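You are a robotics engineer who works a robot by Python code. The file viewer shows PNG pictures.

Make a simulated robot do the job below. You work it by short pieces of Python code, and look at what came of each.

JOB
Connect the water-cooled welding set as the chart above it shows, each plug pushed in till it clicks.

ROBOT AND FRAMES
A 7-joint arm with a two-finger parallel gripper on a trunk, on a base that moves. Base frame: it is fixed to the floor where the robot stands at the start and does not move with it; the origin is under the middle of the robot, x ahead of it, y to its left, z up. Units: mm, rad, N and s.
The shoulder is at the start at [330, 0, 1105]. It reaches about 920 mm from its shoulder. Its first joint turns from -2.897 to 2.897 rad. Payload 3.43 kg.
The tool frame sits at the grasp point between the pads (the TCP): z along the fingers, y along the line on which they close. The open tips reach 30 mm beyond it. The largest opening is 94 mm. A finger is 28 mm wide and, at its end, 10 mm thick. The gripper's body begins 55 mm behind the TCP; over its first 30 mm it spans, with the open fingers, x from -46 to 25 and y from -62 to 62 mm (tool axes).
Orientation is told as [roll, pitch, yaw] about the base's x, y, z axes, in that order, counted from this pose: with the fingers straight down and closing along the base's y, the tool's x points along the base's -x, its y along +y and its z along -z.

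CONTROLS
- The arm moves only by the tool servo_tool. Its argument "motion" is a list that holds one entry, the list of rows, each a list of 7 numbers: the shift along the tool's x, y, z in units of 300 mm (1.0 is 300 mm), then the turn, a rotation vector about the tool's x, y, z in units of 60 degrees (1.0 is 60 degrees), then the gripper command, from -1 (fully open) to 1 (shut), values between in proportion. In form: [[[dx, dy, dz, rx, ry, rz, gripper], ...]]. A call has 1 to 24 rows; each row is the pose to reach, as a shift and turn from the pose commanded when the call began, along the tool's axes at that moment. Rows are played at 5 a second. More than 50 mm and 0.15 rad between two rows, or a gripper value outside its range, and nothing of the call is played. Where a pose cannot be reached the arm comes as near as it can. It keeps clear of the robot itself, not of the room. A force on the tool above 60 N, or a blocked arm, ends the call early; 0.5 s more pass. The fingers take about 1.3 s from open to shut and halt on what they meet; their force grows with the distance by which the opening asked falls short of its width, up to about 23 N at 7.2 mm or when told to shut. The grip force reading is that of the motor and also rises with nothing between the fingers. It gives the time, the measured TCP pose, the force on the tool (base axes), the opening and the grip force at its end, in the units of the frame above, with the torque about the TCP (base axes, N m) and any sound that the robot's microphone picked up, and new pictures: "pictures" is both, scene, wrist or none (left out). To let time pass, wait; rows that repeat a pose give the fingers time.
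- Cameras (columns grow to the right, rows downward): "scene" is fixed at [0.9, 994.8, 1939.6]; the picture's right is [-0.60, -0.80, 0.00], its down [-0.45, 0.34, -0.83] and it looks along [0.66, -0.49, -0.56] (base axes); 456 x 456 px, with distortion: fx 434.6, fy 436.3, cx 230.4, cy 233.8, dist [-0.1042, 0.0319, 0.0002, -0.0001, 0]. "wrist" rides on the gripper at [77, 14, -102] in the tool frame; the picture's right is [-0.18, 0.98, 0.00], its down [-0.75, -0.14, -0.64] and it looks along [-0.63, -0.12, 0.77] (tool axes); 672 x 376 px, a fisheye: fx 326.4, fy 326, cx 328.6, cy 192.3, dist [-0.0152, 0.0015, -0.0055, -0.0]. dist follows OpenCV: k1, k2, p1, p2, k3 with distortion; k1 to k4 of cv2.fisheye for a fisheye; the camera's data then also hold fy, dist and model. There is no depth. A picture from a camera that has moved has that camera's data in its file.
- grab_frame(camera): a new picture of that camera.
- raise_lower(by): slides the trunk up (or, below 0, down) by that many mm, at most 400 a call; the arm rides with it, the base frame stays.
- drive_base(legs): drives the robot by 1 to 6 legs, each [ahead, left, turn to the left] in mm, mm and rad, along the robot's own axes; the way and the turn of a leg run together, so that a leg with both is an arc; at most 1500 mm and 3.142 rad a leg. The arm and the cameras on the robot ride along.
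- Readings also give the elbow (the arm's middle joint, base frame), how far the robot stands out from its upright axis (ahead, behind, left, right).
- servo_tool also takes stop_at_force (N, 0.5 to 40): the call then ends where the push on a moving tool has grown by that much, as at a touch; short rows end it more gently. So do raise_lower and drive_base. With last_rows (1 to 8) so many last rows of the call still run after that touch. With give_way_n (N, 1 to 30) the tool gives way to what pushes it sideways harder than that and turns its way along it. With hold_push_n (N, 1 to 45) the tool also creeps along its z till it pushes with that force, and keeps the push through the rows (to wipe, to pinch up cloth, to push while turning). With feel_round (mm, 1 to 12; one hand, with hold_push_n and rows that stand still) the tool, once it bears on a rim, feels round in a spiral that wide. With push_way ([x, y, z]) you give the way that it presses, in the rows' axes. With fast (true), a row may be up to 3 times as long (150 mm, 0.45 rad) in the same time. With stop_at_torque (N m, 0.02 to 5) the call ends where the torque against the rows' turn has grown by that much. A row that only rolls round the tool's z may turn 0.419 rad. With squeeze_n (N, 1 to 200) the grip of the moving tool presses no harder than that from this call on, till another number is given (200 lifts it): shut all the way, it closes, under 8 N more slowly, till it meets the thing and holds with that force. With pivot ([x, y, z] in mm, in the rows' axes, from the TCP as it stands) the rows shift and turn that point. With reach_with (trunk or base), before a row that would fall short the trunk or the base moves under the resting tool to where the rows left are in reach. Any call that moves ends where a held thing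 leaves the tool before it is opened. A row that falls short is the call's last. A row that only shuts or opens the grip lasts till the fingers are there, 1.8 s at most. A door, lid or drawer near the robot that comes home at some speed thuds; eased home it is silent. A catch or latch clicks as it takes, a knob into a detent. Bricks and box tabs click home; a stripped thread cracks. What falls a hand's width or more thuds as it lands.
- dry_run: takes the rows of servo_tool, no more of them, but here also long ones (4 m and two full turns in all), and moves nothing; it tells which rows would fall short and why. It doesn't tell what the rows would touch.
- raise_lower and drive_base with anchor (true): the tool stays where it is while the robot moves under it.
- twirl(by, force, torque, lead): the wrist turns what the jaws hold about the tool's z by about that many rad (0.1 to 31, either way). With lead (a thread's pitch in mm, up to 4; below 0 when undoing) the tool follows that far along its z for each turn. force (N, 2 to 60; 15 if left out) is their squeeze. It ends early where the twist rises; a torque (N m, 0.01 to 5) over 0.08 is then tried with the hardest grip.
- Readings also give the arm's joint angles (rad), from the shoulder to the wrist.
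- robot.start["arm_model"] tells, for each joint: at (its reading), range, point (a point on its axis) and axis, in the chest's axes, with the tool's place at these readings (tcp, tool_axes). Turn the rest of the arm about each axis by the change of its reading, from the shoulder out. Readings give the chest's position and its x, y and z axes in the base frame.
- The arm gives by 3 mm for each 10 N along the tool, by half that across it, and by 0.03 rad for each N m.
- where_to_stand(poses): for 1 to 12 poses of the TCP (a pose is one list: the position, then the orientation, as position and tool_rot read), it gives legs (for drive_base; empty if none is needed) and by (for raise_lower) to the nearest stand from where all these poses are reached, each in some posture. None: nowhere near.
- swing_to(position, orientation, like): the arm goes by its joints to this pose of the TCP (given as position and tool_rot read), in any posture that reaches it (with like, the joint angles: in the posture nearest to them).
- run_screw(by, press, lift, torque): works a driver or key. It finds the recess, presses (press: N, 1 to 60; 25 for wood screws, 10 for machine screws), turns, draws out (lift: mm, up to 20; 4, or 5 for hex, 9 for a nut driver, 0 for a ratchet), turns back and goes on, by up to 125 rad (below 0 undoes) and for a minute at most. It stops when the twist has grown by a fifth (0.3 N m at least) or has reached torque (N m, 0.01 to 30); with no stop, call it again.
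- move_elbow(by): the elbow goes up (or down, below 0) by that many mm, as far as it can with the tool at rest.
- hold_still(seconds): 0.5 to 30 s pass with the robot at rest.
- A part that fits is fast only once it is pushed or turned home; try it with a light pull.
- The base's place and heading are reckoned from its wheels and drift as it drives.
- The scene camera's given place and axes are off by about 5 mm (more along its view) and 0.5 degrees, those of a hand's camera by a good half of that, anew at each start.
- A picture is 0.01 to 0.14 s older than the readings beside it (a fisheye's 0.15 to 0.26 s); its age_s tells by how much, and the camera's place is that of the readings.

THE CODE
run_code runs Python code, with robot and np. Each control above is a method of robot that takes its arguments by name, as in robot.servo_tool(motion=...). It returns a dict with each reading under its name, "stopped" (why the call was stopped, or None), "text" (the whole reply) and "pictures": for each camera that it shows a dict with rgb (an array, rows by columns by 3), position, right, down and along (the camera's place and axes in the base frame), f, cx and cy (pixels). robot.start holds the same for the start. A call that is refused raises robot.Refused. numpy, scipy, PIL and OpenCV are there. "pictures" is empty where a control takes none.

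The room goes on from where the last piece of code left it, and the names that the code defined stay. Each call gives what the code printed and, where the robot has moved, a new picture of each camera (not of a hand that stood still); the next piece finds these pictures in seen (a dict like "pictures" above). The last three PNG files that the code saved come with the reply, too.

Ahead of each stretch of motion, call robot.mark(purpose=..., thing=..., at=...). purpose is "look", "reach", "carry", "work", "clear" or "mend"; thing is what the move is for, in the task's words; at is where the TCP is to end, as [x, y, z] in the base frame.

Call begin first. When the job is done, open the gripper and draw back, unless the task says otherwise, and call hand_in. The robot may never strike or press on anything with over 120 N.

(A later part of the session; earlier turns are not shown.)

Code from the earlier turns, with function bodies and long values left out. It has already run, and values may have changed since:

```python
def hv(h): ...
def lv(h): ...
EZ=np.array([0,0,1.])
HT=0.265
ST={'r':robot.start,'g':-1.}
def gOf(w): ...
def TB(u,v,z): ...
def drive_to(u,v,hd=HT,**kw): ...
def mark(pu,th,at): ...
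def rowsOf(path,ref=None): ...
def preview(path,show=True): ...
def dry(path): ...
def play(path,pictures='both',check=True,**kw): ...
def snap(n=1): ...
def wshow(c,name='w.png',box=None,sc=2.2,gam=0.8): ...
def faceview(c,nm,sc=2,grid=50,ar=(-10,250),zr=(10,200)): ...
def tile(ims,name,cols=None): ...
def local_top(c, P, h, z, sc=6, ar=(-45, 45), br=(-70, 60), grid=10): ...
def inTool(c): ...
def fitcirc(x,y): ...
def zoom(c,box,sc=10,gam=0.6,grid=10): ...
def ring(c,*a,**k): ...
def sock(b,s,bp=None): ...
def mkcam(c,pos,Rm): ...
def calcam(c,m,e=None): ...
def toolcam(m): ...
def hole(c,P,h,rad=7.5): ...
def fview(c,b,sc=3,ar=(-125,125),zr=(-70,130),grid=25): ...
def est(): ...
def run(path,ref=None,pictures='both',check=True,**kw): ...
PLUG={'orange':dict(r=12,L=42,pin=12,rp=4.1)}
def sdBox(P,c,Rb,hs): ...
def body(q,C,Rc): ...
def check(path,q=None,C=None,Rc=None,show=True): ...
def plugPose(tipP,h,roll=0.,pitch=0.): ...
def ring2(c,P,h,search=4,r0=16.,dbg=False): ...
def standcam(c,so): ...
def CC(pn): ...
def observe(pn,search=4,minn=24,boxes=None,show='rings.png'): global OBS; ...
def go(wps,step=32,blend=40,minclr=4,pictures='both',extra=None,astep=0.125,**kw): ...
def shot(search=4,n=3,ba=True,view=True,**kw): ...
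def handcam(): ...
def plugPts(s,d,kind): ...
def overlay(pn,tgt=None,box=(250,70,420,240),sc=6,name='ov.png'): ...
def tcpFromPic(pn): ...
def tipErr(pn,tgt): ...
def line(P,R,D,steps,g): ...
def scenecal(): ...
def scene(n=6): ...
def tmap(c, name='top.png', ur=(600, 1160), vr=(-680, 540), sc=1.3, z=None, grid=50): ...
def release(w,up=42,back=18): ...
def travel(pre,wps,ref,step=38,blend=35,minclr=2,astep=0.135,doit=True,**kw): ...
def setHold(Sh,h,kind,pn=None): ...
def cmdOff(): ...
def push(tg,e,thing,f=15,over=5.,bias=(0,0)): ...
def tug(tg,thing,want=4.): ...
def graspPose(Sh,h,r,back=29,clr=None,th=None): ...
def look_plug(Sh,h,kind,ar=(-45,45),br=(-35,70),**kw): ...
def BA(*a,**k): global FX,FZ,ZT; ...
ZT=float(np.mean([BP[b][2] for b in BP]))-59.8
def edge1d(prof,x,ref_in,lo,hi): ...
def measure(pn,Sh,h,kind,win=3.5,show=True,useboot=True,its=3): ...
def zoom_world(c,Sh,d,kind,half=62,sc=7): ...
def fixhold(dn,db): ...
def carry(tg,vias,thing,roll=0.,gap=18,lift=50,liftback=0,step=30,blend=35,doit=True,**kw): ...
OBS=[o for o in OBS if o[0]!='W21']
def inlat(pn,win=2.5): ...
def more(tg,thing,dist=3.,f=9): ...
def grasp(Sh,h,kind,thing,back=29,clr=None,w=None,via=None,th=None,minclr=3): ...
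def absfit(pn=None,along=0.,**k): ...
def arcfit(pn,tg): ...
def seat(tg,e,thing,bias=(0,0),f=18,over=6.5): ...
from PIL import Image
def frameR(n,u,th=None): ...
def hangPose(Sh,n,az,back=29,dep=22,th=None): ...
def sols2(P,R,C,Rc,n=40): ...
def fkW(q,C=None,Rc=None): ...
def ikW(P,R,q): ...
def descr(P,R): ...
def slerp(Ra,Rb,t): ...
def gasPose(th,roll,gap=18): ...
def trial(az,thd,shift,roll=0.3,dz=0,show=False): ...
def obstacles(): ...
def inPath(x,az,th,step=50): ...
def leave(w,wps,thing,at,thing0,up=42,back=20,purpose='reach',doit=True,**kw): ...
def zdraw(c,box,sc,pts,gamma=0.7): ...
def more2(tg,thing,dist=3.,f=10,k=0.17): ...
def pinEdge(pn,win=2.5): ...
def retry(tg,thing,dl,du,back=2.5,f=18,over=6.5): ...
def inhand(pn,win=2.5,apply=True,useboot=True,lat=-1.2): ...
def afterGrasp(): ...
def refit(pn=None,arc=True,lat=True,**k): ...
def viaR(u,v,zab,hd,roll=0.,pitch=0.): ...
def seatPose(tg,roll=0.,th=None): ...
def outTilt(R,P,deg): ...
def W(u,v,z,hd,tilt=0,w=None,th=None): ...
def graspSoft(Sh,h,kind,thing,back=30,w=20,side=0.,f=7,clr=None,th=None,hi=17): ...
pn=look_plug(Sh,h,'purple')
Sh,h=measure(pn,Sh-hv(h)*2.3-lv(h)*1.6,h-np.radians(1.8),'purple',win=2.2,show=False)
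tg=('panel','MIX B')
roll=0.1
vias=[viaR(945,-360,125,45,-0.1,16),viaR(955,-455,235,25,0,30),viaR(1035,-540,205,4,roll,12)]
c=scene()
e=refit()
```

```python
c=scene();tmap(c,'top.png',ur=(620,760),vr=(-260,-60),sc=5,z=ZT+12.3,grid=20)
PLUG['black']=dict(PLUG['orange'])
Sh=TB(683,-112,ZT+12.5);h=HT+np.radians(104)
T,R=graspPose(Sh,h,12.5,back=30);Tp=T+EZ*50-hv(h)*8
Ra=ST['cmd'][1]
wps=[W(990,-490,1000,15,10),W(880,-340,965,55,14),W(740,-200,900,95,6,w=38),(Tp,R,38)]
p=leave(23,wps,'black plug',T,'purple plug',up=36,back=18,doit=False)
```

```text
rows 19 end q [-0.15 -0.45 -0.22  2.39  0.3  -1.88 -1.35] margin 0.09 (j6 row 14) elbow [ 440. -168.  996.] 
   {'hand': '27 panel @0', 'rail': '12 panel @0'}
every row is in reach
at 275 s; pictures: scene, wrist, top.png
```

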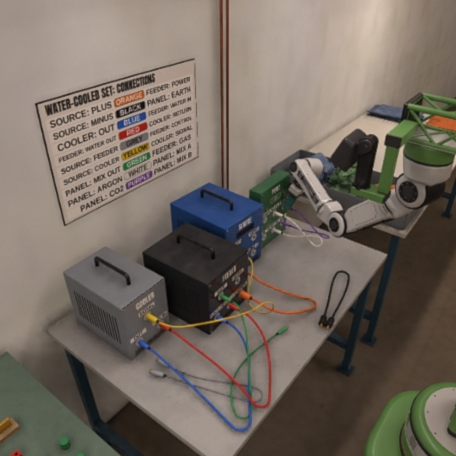

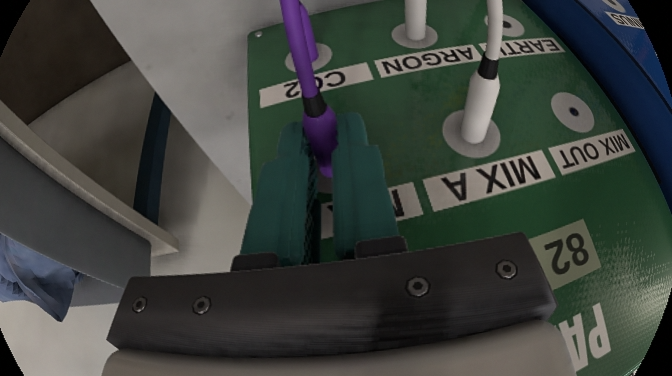

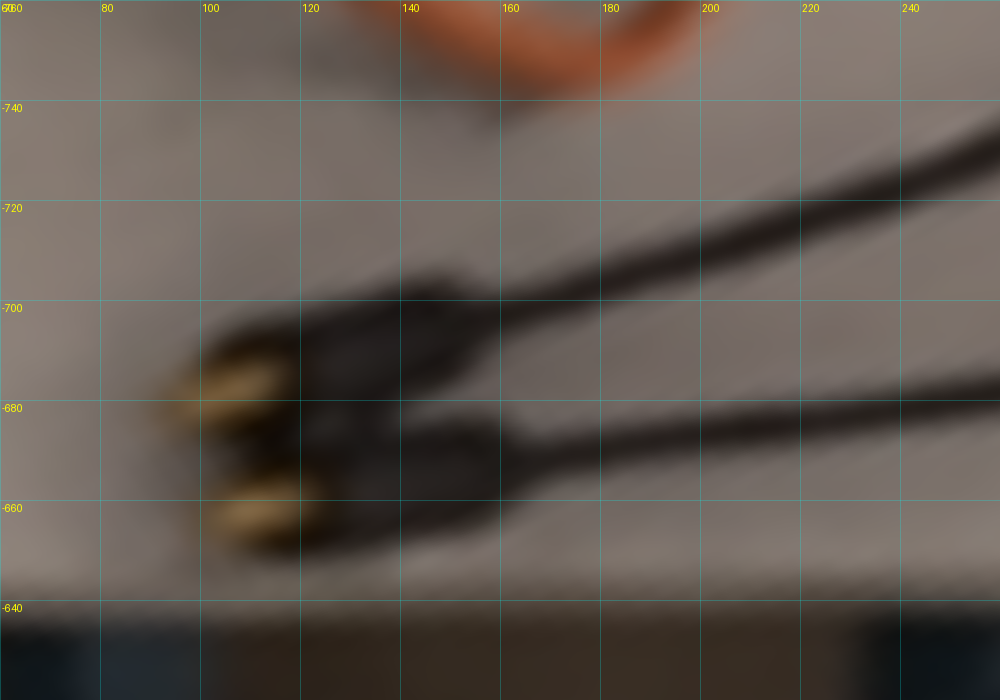

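```python
Sh=TB(684,-112,ZT+12.5);h=HT+np.radians(106)
T,R=graspPose(Sh,h,12.5,back=30);Tp=T+EZ*50-hv(h)*14
wps=[W(990,-490,1000,15,10),W(880,-340,965,55,14),W(740,-205,900,95,6,w=34),(Tp,R,34)]
r=leave(23,wps,'black plug',T,'purple plug',up=36,back=18)
pn=look_plug(Sh,h,'black',ar=(-60,40),br=(-35,85))
```

```text
rows 19 end q [-0.15 -0.44 -0.2   2.38  0.32 -1.91 -1.39] margin 0.08 (j6 row 14) elbow [ 446. -166.  994.] 
   {'hand': '27 panel @0', 'rail': '12 panel @0'}
t=277.5 pos=[1158.8, -231.8, 993.5] rot=[0.058, -0.428, 0.3] F=[-0.8, 0.0, -0.2] T=[-0.02, 0.0, 0.01] w=22.6 gf=0.1 stop=None
   q=[0.304, 0.585, 0.202, 1.545, 0.148, -1.77, -0.469] elbow=[797.5, -133.4, 1055.2] chest=[561.4, -120.4, 1345.2] {"joints allow a turn about the tool's z of": [4.363, -2.793]}
t=281.1 pos=[715.3, 33.2, 861.2] rot=[-0.006, -0.376, 2.109] F=[0.1, -0.4, -0.1] T=[0.03, 0.02, 0.0] w=33.0 gf=0.1 stop=None
   q=[-0.161, -0.435, -0.192, 2.36, 0.309, -1.883, -1.393] elbow=[448.7, -167.5, 992.8] chest=[561.3, -120.4, 1345.3] {"joints allow a turn about the tool's z of": [5.76, -2.793]}
   feeder CONTROL off [-3.2 -1.4] r 15.99 n 61 rms 0.09
cost 97.0 mount [ 0.82 -0.79  3.68] [0.03 0.22 0.18] sd [0.17 0.73 0.47] finger [ 13.06 -13.7   27.93   1.05  -0.96] last stand [ 1.08  1.57 -0.12]
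   cooler [979.58 605.72 841.86   0.29  50.04  -0.    79.64] 16.53 deg sd [0.78 0.54 0.88] 0.18
   feeder [928.96 308.79 841.92   0.3   74.8   50.13  79.73] 17.38 deg sd [0.5  0.39 0.85] 0.08
   source [1108.     98.58  841.46    0.23   60.24   60.24   79.86] 12.96 deg sd [0.41 0.4  0.86] 0.25
   panel [1201.35 -143.57  841.58    0.28   74.96   75.     89.82] 15.94 deg sd [0.35 0.29 0.86] 0.07
   [] {'W63': [-0.43, 0.85, -0.34, 0.07, 0.05, -0.0], 'W64': [0.95, -0.48, 0.95, 0.04, -0.02, -0.06]}
W64
cam right -11.8 back 152.3 up 131.0
at 281 s; pictures: scene, wrist, w.png, rings.png, pl.png
```

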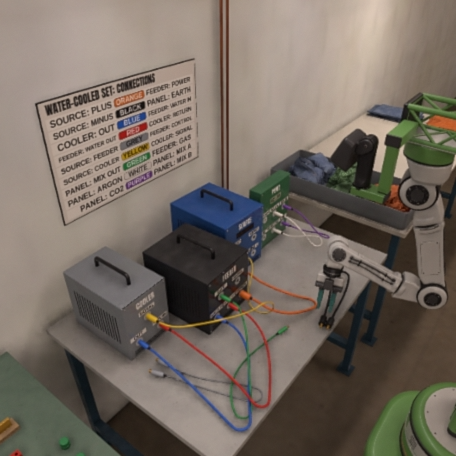

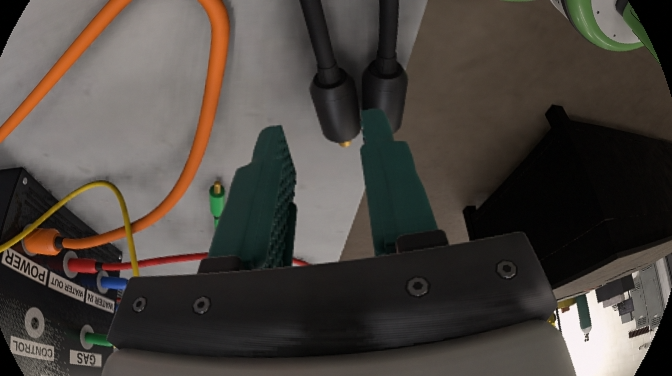

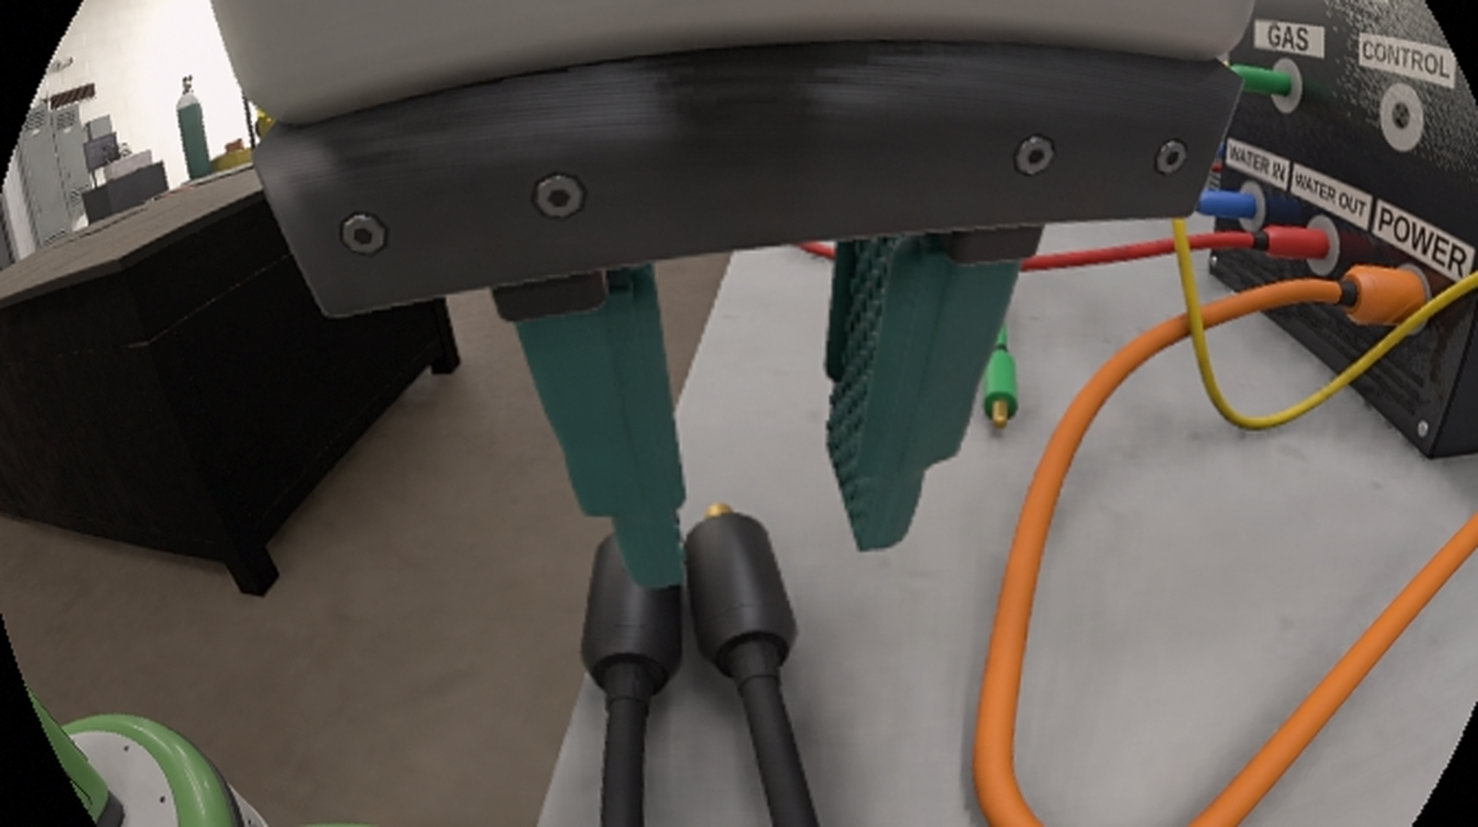

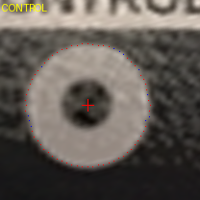

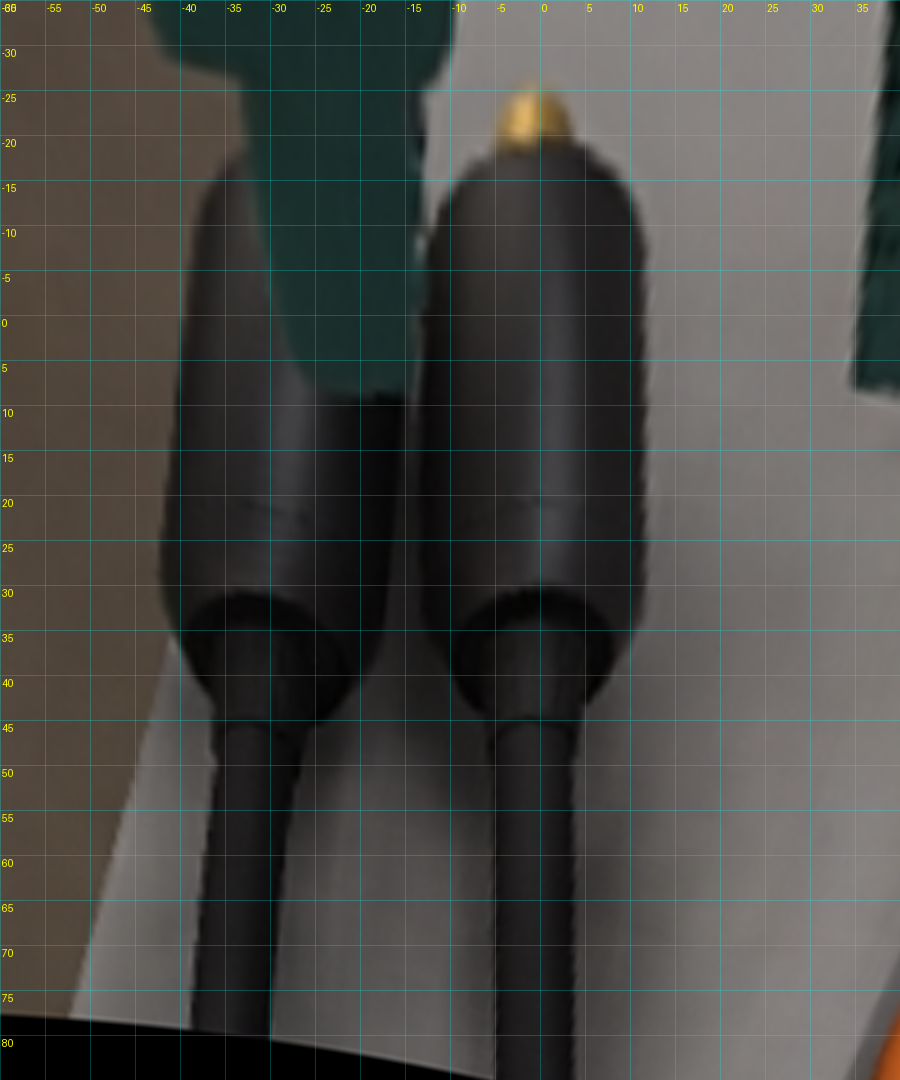

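```python
Sh=Sh+hv(h)*5.3+lv(h)*1.0;d=hv(h);l=lv(h)
off=cmdOff();print(off)
T,R=graspPose(Sh,h,12.5,back=72,clr=2.5);T=T-off
mark('work','draw the inner black plug away from its neighbour at the edge',T-l*19)
g=gOf(6.0);T2=T-l*19+EZ*1
r=go([(T+EZ*26,R,17),(T,R,17)],step=24,blend=10,extra=lambda l_:[(T,R,g),(T-l*6+EZ*1,R,g),(T-l*14+EZ*1,R,g),(T2,R,g)])
Sh=Sh-l*19
pn=look_plug(Sh,h,'black',ar=(-65,45),br=(-35,85))
```

```text
[ 4.55  0.27 -4.5 ]
rows 8 end q [-0.14 -0.4  -0.13  2.22  0.34 -1.81 -1.49] margin 0.12 (j6 row 0) elbow [ 457. -162.  990.] 
   {}
t=283.9 pos=[738.3, 23.1, 816.7] rot=[-0.004, -0.376, 2.109] F=[0.4, -0.6, -0.7] T=[-0.06, -0.02, 0.0] w=10.5 gf=12.5 stop=None
   q=[-0.154, -0.401, -0.124, 2.21, 0.337, -1.792, -1.485] elbow=[460.0, -162.8, 990.1] chest=[561.3, -120.4, 1345.3] {"joints allow a turn about the tool's z of": [5.934, -2.793]}
   feeder CONTROL off [ 1.9 -0.1] r 15.83 n 36 rms 0.20
cost 98.0 mount [ 0.83 -0.75  3.75] [0.04 0.22 0.18] sd [0.17 0.73 0.46] finger [ 12.99 -13.77  27.95   1.04  -0.96] last stand [ 1.21  1.5  -0.13]
   cooler [979.82 605.67 841.85   0.29  50.04  -0.    79.65] 16.53 deg sd [0.76 0.54 0.88] 0.18
   feeder [929.2  308.74 841.9    0.3   74.81  50.14  79.74] 17.37 deg sd [0.46 0.39 0.85] 0.08
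   source [1108.1    98.53  841.48    0.23   60.22   60.21   79.85] 12.97 deg sd [0.4  0.4  0.86] 0.25
   panel [1201.43 -143.56  841.6     0.28   74.95   74.99   89.8 ] 15.94 deg sd [0.34 0.29 0.86] 0.07
   [] {'W64': [1.18, -0.55, 0.94, 0.04, -0.02, -0.07], 'W65': [-0.51, 0.24, -0.0, -0.0, -0.0, 0.03]}
W65
cam right -17.8 back 177.3 up 86.5
at 284 s; pictures: scene, wrist, w.png, rings.png, pl.png
```

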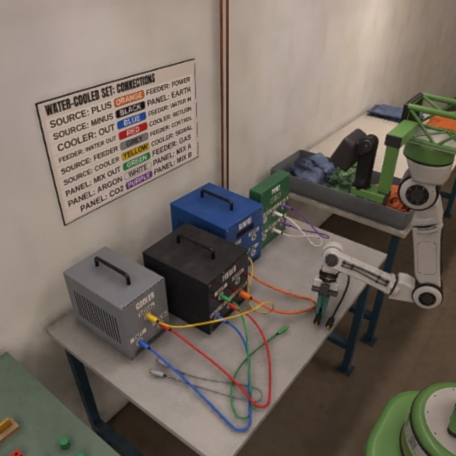

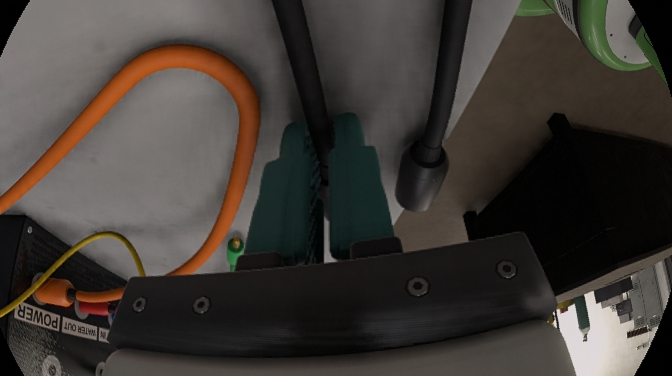

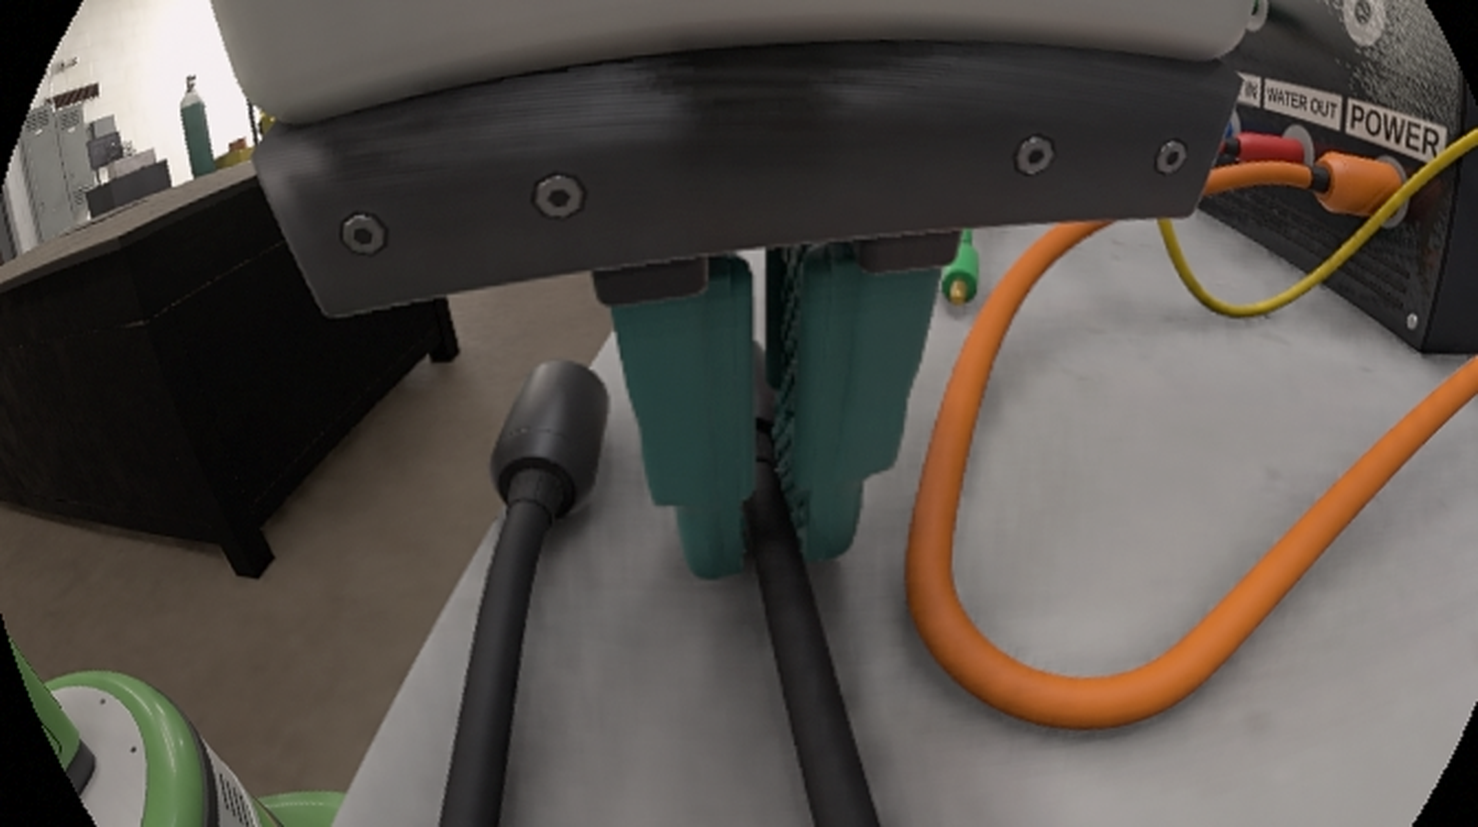

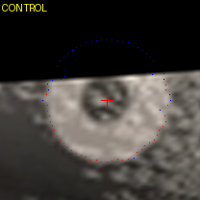

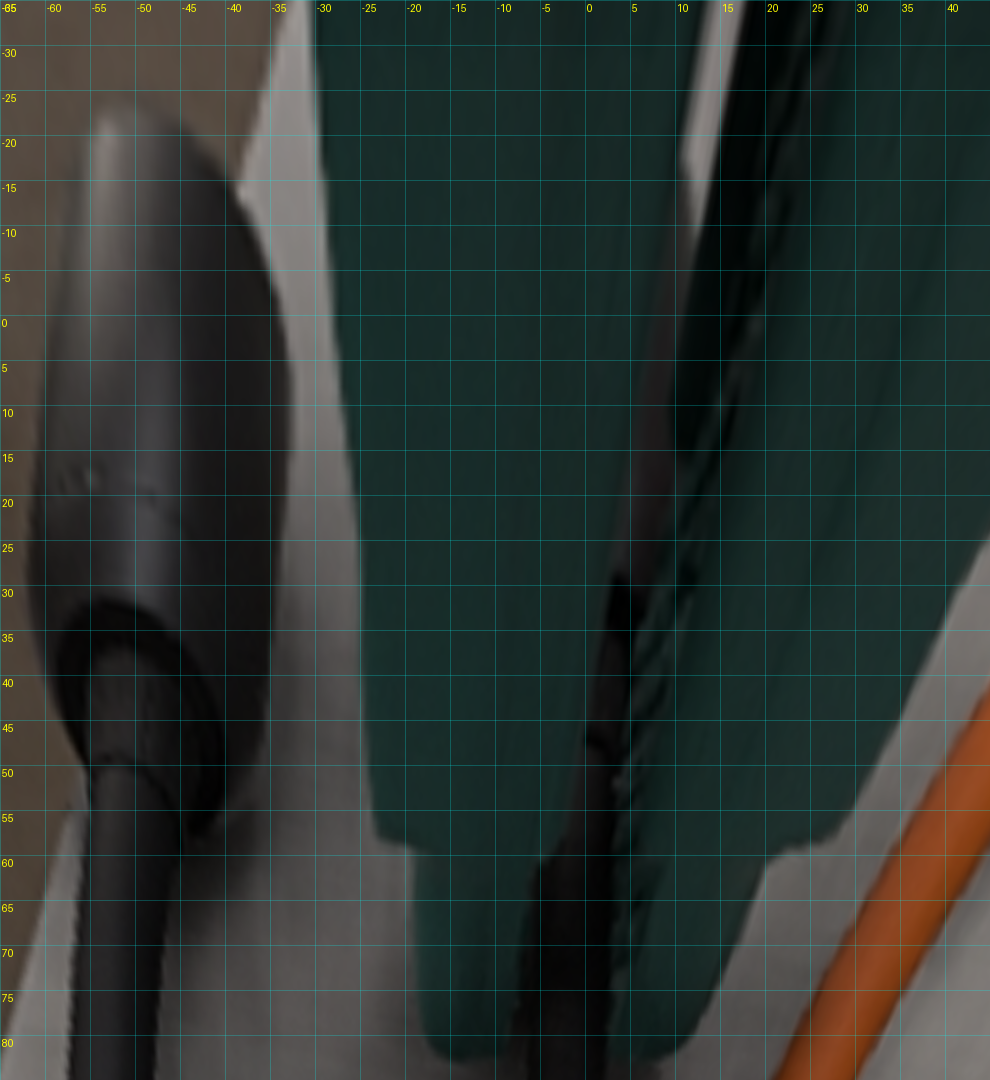

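```python
P,R=ST['cmd'];mark('reach','black plug',P+d*42)
r=run([(P,R,gOf(35))],(P,R),check=False,pictures=None)
pn=look_plug(Sh,h,'black',ar=(-65,45),br=(-45,85),view=False,show=None)
```

```text
t=284.9 pos=[738.8, 23.3, 817.6] rot=[0.0, -0.377, 2.11] F=[0.5, -0.3, 0.8] T=[-0.04, 0.02, 0.03] w=35.3 gf=0.0 stop=None
   q=[-0.154, -0.401, -0.124, 2.211, 0.337, -1.794, -1.484] elbow=[460.0, -162.8, 990.1] chest=[561.2, -120.4, 1345.3] {'mean force': [-0.01, -0.3, -0.09], "joints allow a turn about the tool's z of": [5.934, -2.793]}
W66
cam right -16.4 back 177.2 up 86.1
at 285 s; pictures: scene, wrist, pl.png
```

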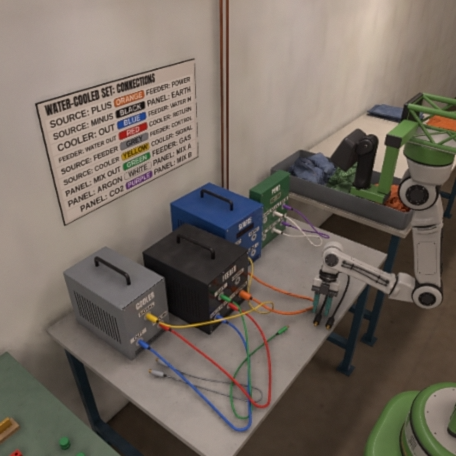

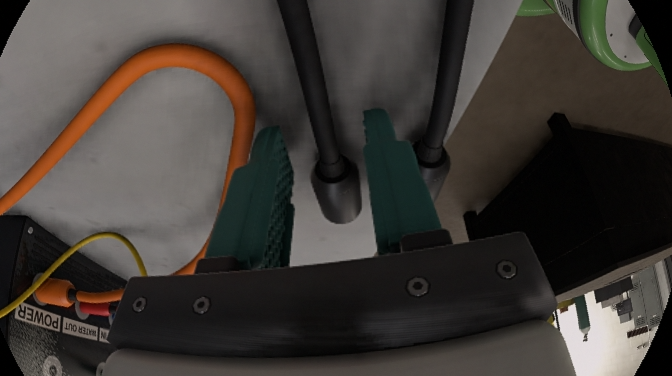

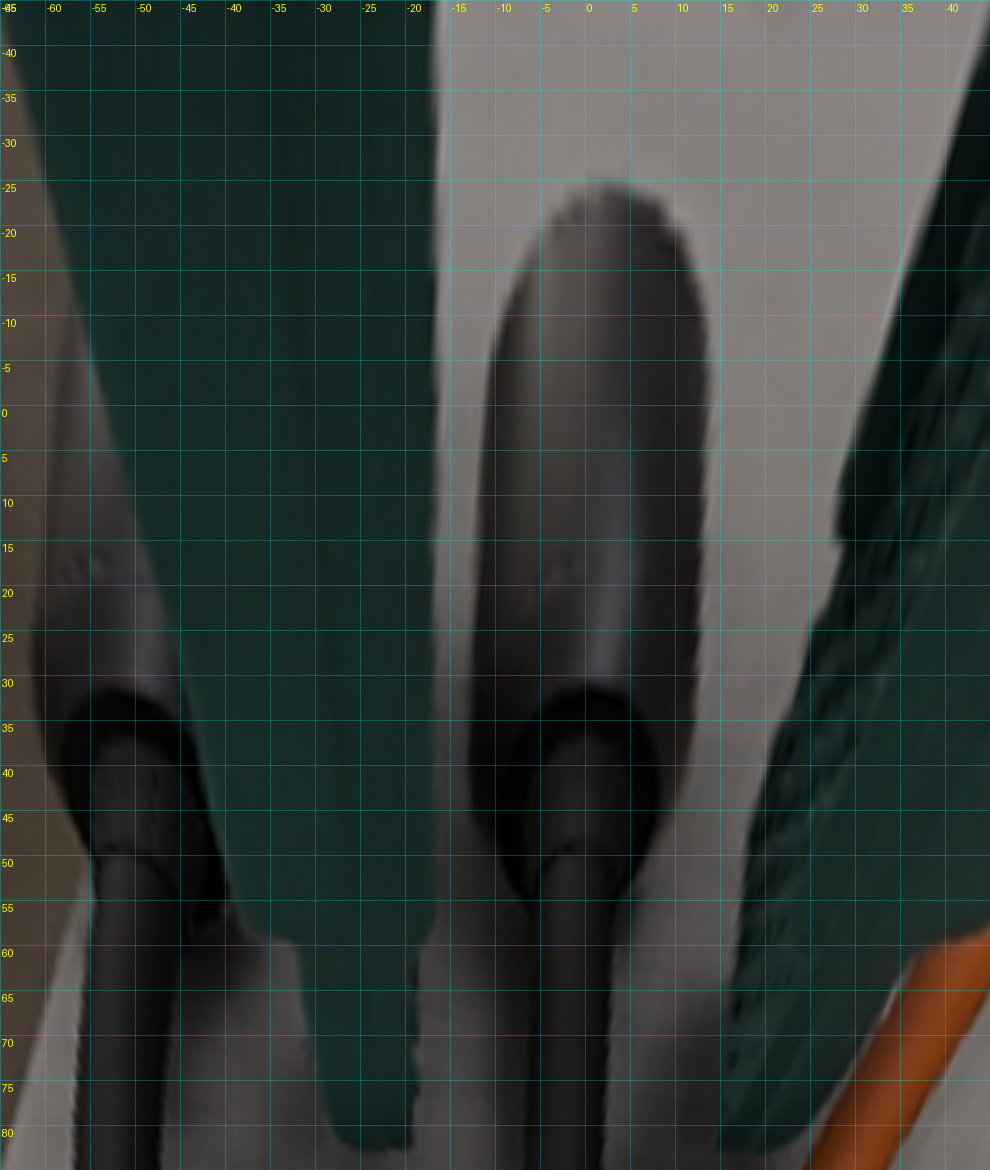

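```python
Sh=Sh-d*2.3-l*1.2;h=h-np.radians(2.7)
off=cmdOff();print(off);T,R=graspPose(Sh,h,12.5,back=30.5,clr=3);mark('reach','black plug',T);T=T-off
r=go([(T,R,33)],step=20,blend=0,extra=lambda l_:[(T,R,1.0)])
pn=shot(3,view=False,show=None);setHold(np.r_[Sh[:2],ZT+12.5],h,'black');print(inhand(pn));overlay(pn,None,(265,65,395,205),6)
tg=('panel','EARTH');roll=0.0
vias=[viaR(790,-160,115,80,0,6),viaR(920,-245,130,42,0,6),viaR(1020,-355,95,10,0,0)]
carry(tg,vias,'black plug',roll,lift=35,doit=False)
```

```text
[ 3.32  0.56 -4.53]
rows 5 end q [-0.17 -0.42 -0.23  2.22  0.29 -1.74 -1.35] margin 0.21 (j6 row 0) elbow [ 450. -165.  992.] 
   {}
t=286.6 pos=[719.7, 56.4, 815.6] rot=[-0.008, -0.374, 2.064] F=[-0.6, 0.6, -0.3] T=[0.0, 0.03, -0.01] w=23.8 gf=23.7 stop=None
   q=[-0.176, -0.422, -0.223, 2.211, 0.283, -1.723, -1.354] elbow=[450.2, -167.6, 990.8] chest=[561.2, -120.4, 1345.3] {"joints allow a turn about the tool's z of": [5.76, -2.967]}
   feeder CONTROL off [ 1.5 -0. ] r 15.85 n 35 rms 0.16
cost 98.8 mount [ 0.83 -0.75  3.83] [0.04 0.23 0.18] sd [0.17 0.73 0.46] finger [ 12.96 -13.79  27.98   1.03  -0.96] last stand [ 1.31  1.43 -0.14]
   cooler [980.   605.6  841.81   0.29  50.04  -0.    79.65] 16.53 deg sd [0.75 0.54 0.88] 0.18
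   feeder [929.37 308.67 841.86   0.3   74.82  50.15  79.74] 17.37 deg sd [0.44 0.39 0.85] 0.08
   source [1108.17   98.48  841.46    0.23   60.2    60.2    79.84] 12.98 deg sd [0.4  0.4  0.86] 0.25
   panel [1201.5  -143.58  841.58    0.28   74.94   74.98   89.79] 15.94 deg sd [0.33 0.29 0.86] 0.07
   [] {'W65': [-0.37, 0.18, -0.01, -0.0, -0.0, 0.02], 'W67': [-0.44, 0.27, -0.04, -0.0, -0.0, 0.03]}
W67
in-hand [-22.16  -0.23  31.21] [-0.93  0.    0.37]
in-hand: nose -0.57 boot +2.41
[-0.57  2.41]
rows 20 end q [ 0.15  0.4  -0.04  1.39  0.05 -1.42 -0.1 ] margin 0.05 (j6 row 5) elbow [ 739.  -95. 1019.] 
   {'fore': '31 source @19', 'wrist': '29 source @19', 'hand': '29 panel @19', 'rail': '6 source @19'}
every row is in reach
at 287 s; pictures: scene, wrist, ov.png
```

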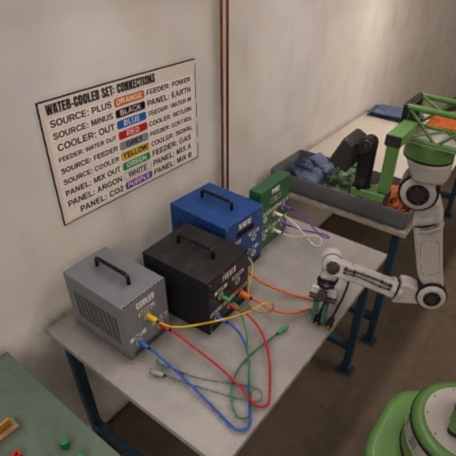

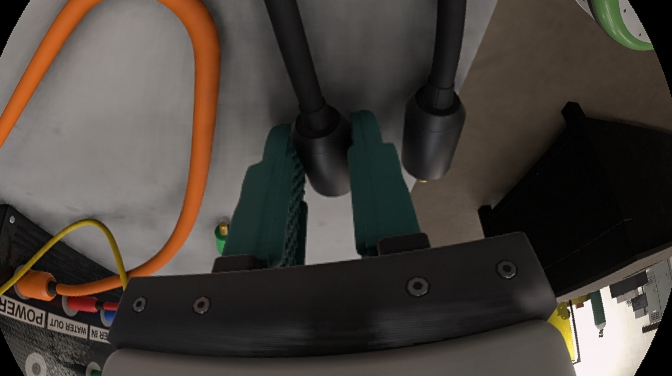

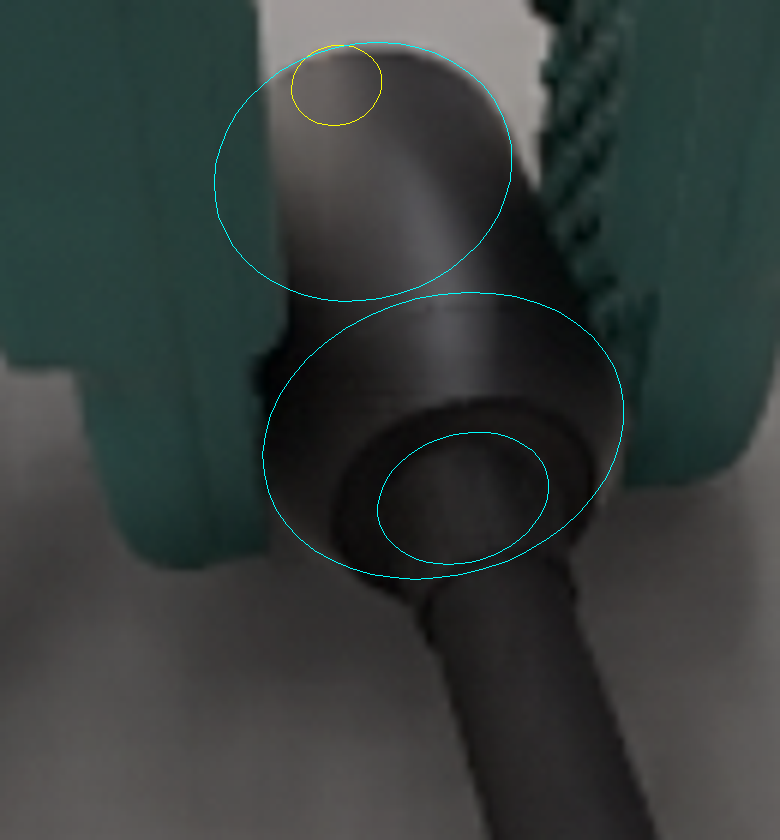

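```python
PLUG['black']['rb']=8.8;afterGrasp();roll=0.03
vias=[viaR(795,-160,110,80,-0.1,8),viaR(920,-245,130,42,-0.05,8),viaR(1020,-355,95,10,0,0)]
e=carry(tg,vias,'black plug',roll,lift=35,step=28)
e=refit()
c=scene();tmap(c,'top.png',ur=(560,1160),vr=(-680,50),sc=1.6)
```

```text
in-hand: nose -0.57 boot -0.30
in-hand: nose -0.26 boot +0.12
shoulder 31.7 ahead of TCP; fingertips 24.0
rows 20 end q [ 0.17  0.33 -0.04  1.52  0.09 -1.47 -0.11] margin 0.16 (j4 row 5) elbow [ 714. -102. 1006.] 
   {'fore': '61 source @19', 'wrist': '59 source @19', 'hand': '56 source @19', 'rail': '20 source @19'}
t=291.1 pos=[1124.6, -90.6, 863.5] rot=[0.025, -0.381, 0.263] F=[-0.1, -0.1, -0.5] T=[0.01, -0.02, 0.04] w=23.4 gf=23.1 stop=None
   q=[0.166, 0.332, -0.038, 1.506, 0.077, -1.461, -0.108] elbow=[716.1, -101.8, 1007.0] chest=[561.4, -120.4, 1345.3] {"joints allow a turn about the tool's z of": [3.316, -3.142]}
   source MINUS off [0.1 0.9] r 15.89 n 72 rms 0.06
   source FEEDER off [0.  0.7] r 15.95 n 71 rms 0.06
   panel EARTH off [-0.   0.5] r 15.94 n 23 rms 0.09
cost 100.0 mount [ 0.83 -0.77  3.83] [0.04 0.23 0.17] sd [0.17 0.73 0.46] finger [ 12.98 -13.78  28.01   1.03  -0.96] last stand [ 1.38  1.48 -0.14]
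   cooler [980.09 605.65 841.79   0.29  50.03  -0.    79.64] 16.52 deg sd [0.74 0.53 0.88] 0.18
   feeder [929.42 308.73 841.85   0.3   74.81  50.14  79.74] 17.37 deg sd [0.44 0.38 0.85] 0.08
   source [1108.18   98.53  841.47    0.23   60.2    60.16   79.83] 12.99 deg sd [0.39 0.38 0.86] 0.24
   panel [1201.53 -143.55  841.57    0.28   74.95   75.     89.8 ] 15.94 deg sd [0.32 0.28 0.86] 0.07
   [] {'W67': [-0.43, 0.26, -0.04, -0.0, -0.0, 0.03], 'W68': [-0.14, -0.15, -0.55, -0.02, 0.02, 0.01]}
W68
in-hand: nose -0.26 boot +0.17
slip since grasp [-0.01  0.05]
tip (along,left,up) [-13.52  -2.33   0.38] axis err yaw -0.39 pitch 0.43 deg
in-hand: nose -0.26 boot +0.17
in-hand: nose -0.27 boot +0.16
tip (along,left,up) [-13.51  -2.33   0.35] axis err yaw -0.39 pitch 0.35 deg
arc: ring seen right 0.13 up -0.20 (n 53, -20..96 deg, rms 0.08)
-> e [-13.51  -2.2    0.55]
at 291 s; pictures: scene, wrist, w.png, ov.png, top.png
```

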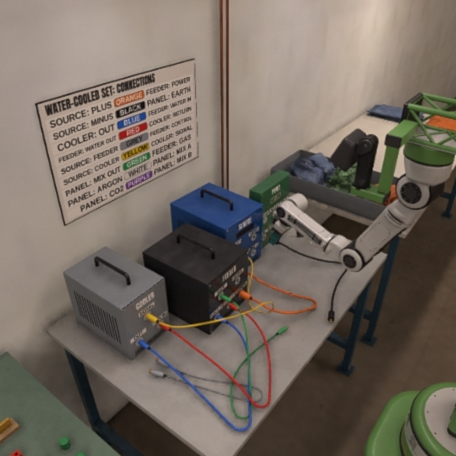

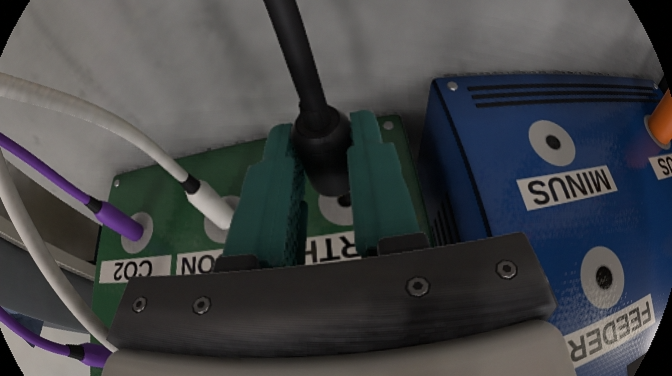

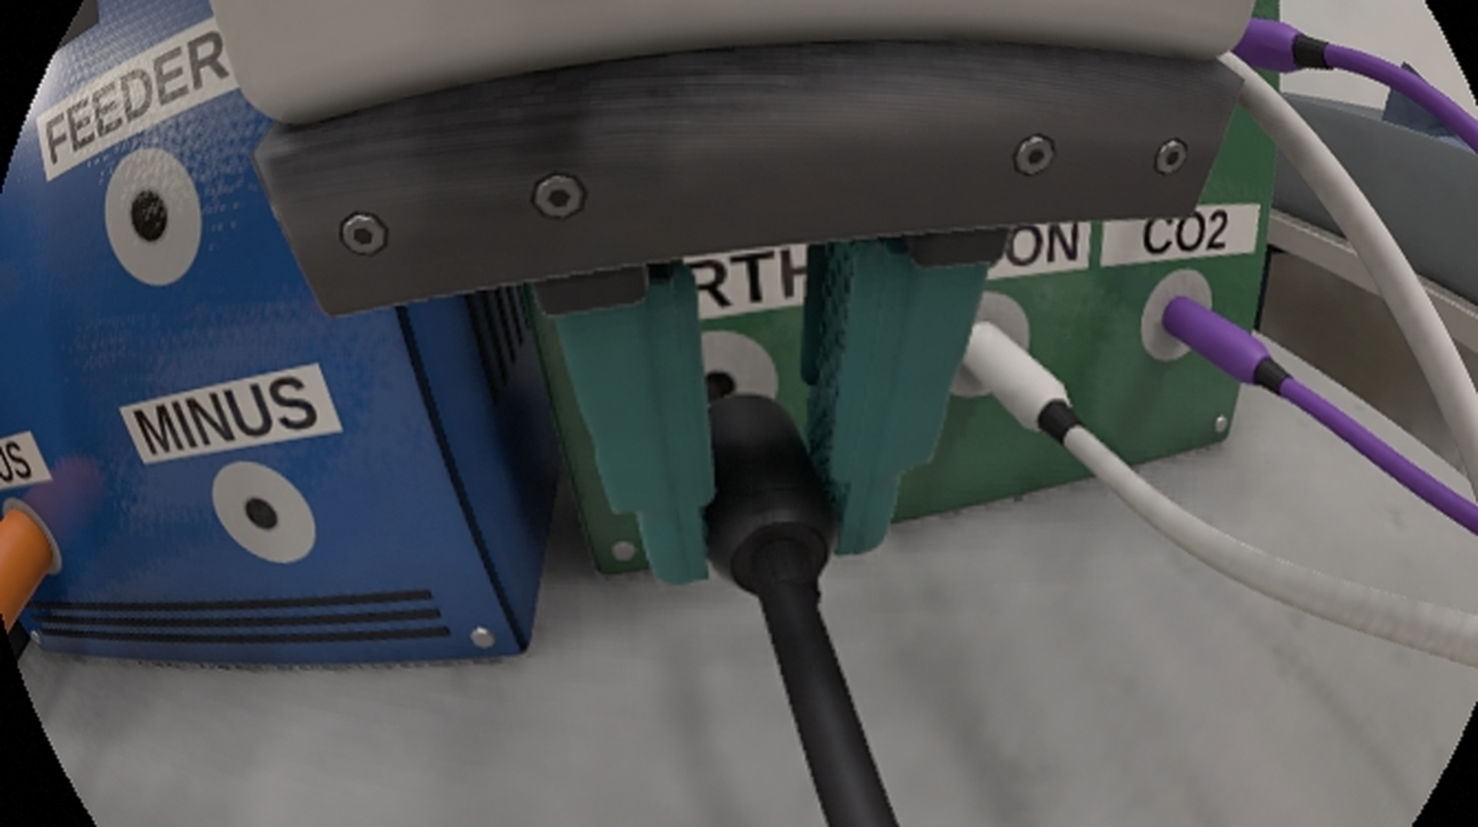

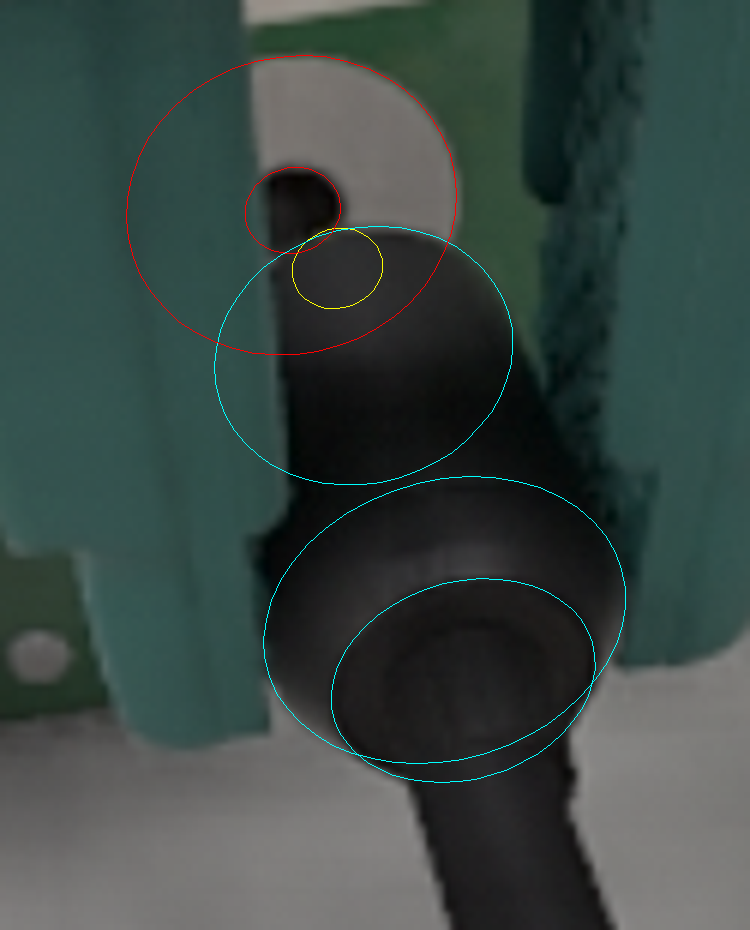

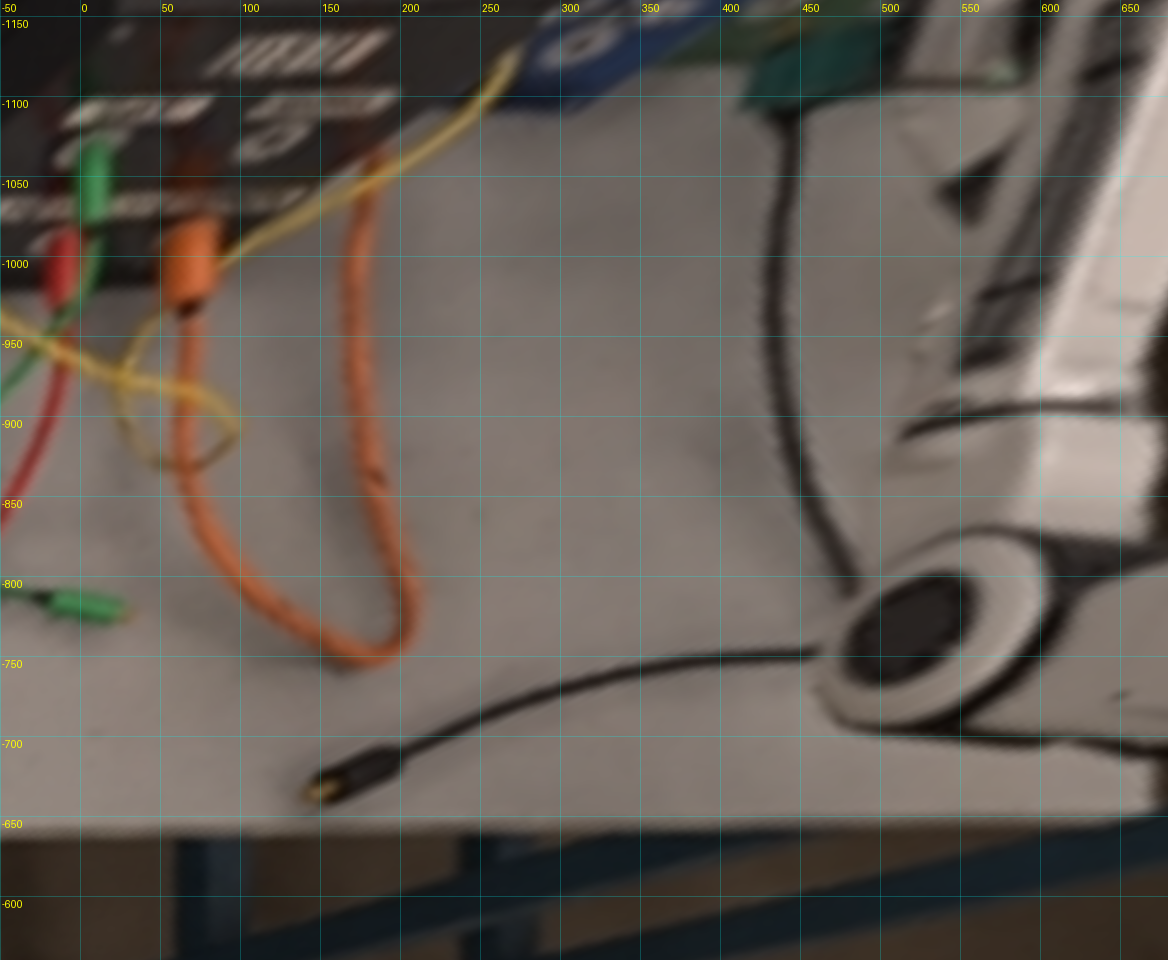

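```python
F=seat(tg,e,'black plug')
c=scene();tmap(c,'top.png',ur=(620,760),vr=(-300,-100),sc=5,z=ZT+12.3,grid=20)
```

```text
t=294.2 pos=[1151.5, -81.6, 862.1] rot=[0.025, -0.372, 0.26] F=[-11.4, -1.8, 1.8] T=[-0.07, 0.2, 0.02] w=23.4 gf=23.6 stop=None
   q=[0.159, 0.417, -0.049, 1.377, 0.079, -1.426, -0.094] elbow=[743.7, -95.8, 1020.8] chest=[561.0, -120.5, 1345.4] {"joints allow a turn about the tool's z of": [4.014, -3.142], 'heard': 'snap'}
depth 14.9 of 15.0; force along -11.5 left 1.4 up 1.8; heard snap
t=294.9 pos=[1151.6, -81.6, 861.8] rot=[0.024, -0.38, 0.261] F=[3.7, -0.2, -0.5] T=[-0.03, 0.09, 0.06] w=23.4 gf=22.9 stop=None
   q=[0.157, 0.41, -0.047, 1.386, 0.077, -1.417, -0.094] elbow=[744.3, -97.3, 1019.0] chest=[561.8, -120.3, 1345.2] {"joints allow a turn about the tool's z of": [4.189, -3.142]}
pull: force along socket 3.5 N, moved 0.1 of 5.4 None
at 295 s; pictures: scene, wrist, top.png
```

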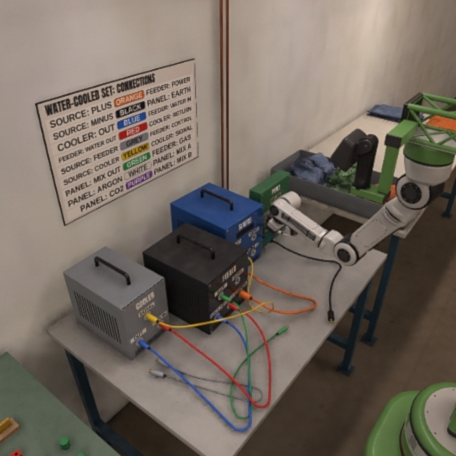

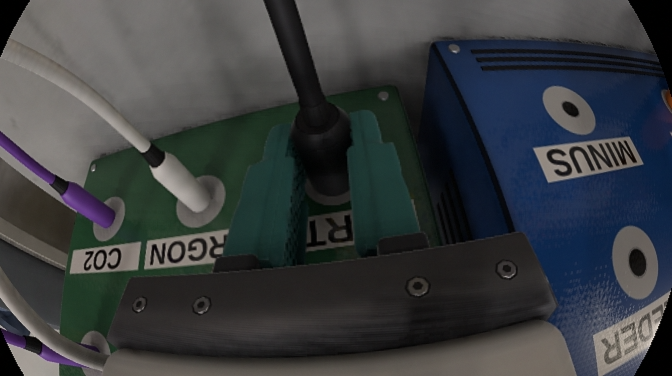

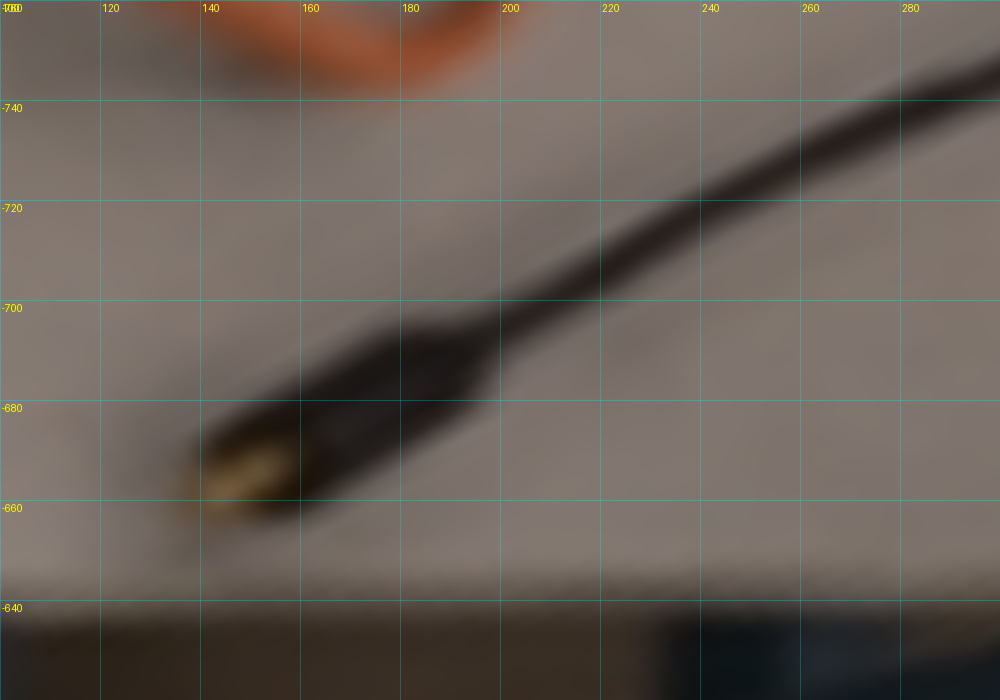

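```python
Sh=TB(666,-150,ZT+12.5);h=HT+np.radians(118)
T,R=graspPose(Sh,h,12.5,back=30);Tp=T+EZ*55-hv(h)*10
wps=[W(980,-355,925,8,3),W(860,-310,925,50,8),W(735,-225,890,102,5,w=38),(Tp,R,38)]
r=leave(33,wps,'black plug (second end)',T,'black plug',up=36,back=22)
pn=look_plug(Sh,h,'black',view=False,show=None)
```

```text
own IK fails at row 18 [720.12  -4.07 874.21] [-0.05 -0.4  -0.08  2.41  0.39 -2.   -1.59]
Traceback (most recent call last):
  File "code145", line 4, in <module>
    r=leave(33,wps,'black plug (second end)',T,'black plug',up=36,back=22)
  File "code90", line 7, in leave
    if cl<mc: raise RuntimeError('clearance %.0f'%cl)
              ^^^^^^^^^^^^^^^^^^^^^^^^^^^^^^^^^^^^^^^
RuntimeError: clearance -99
at 295 s; pictures: scene, wrist
```

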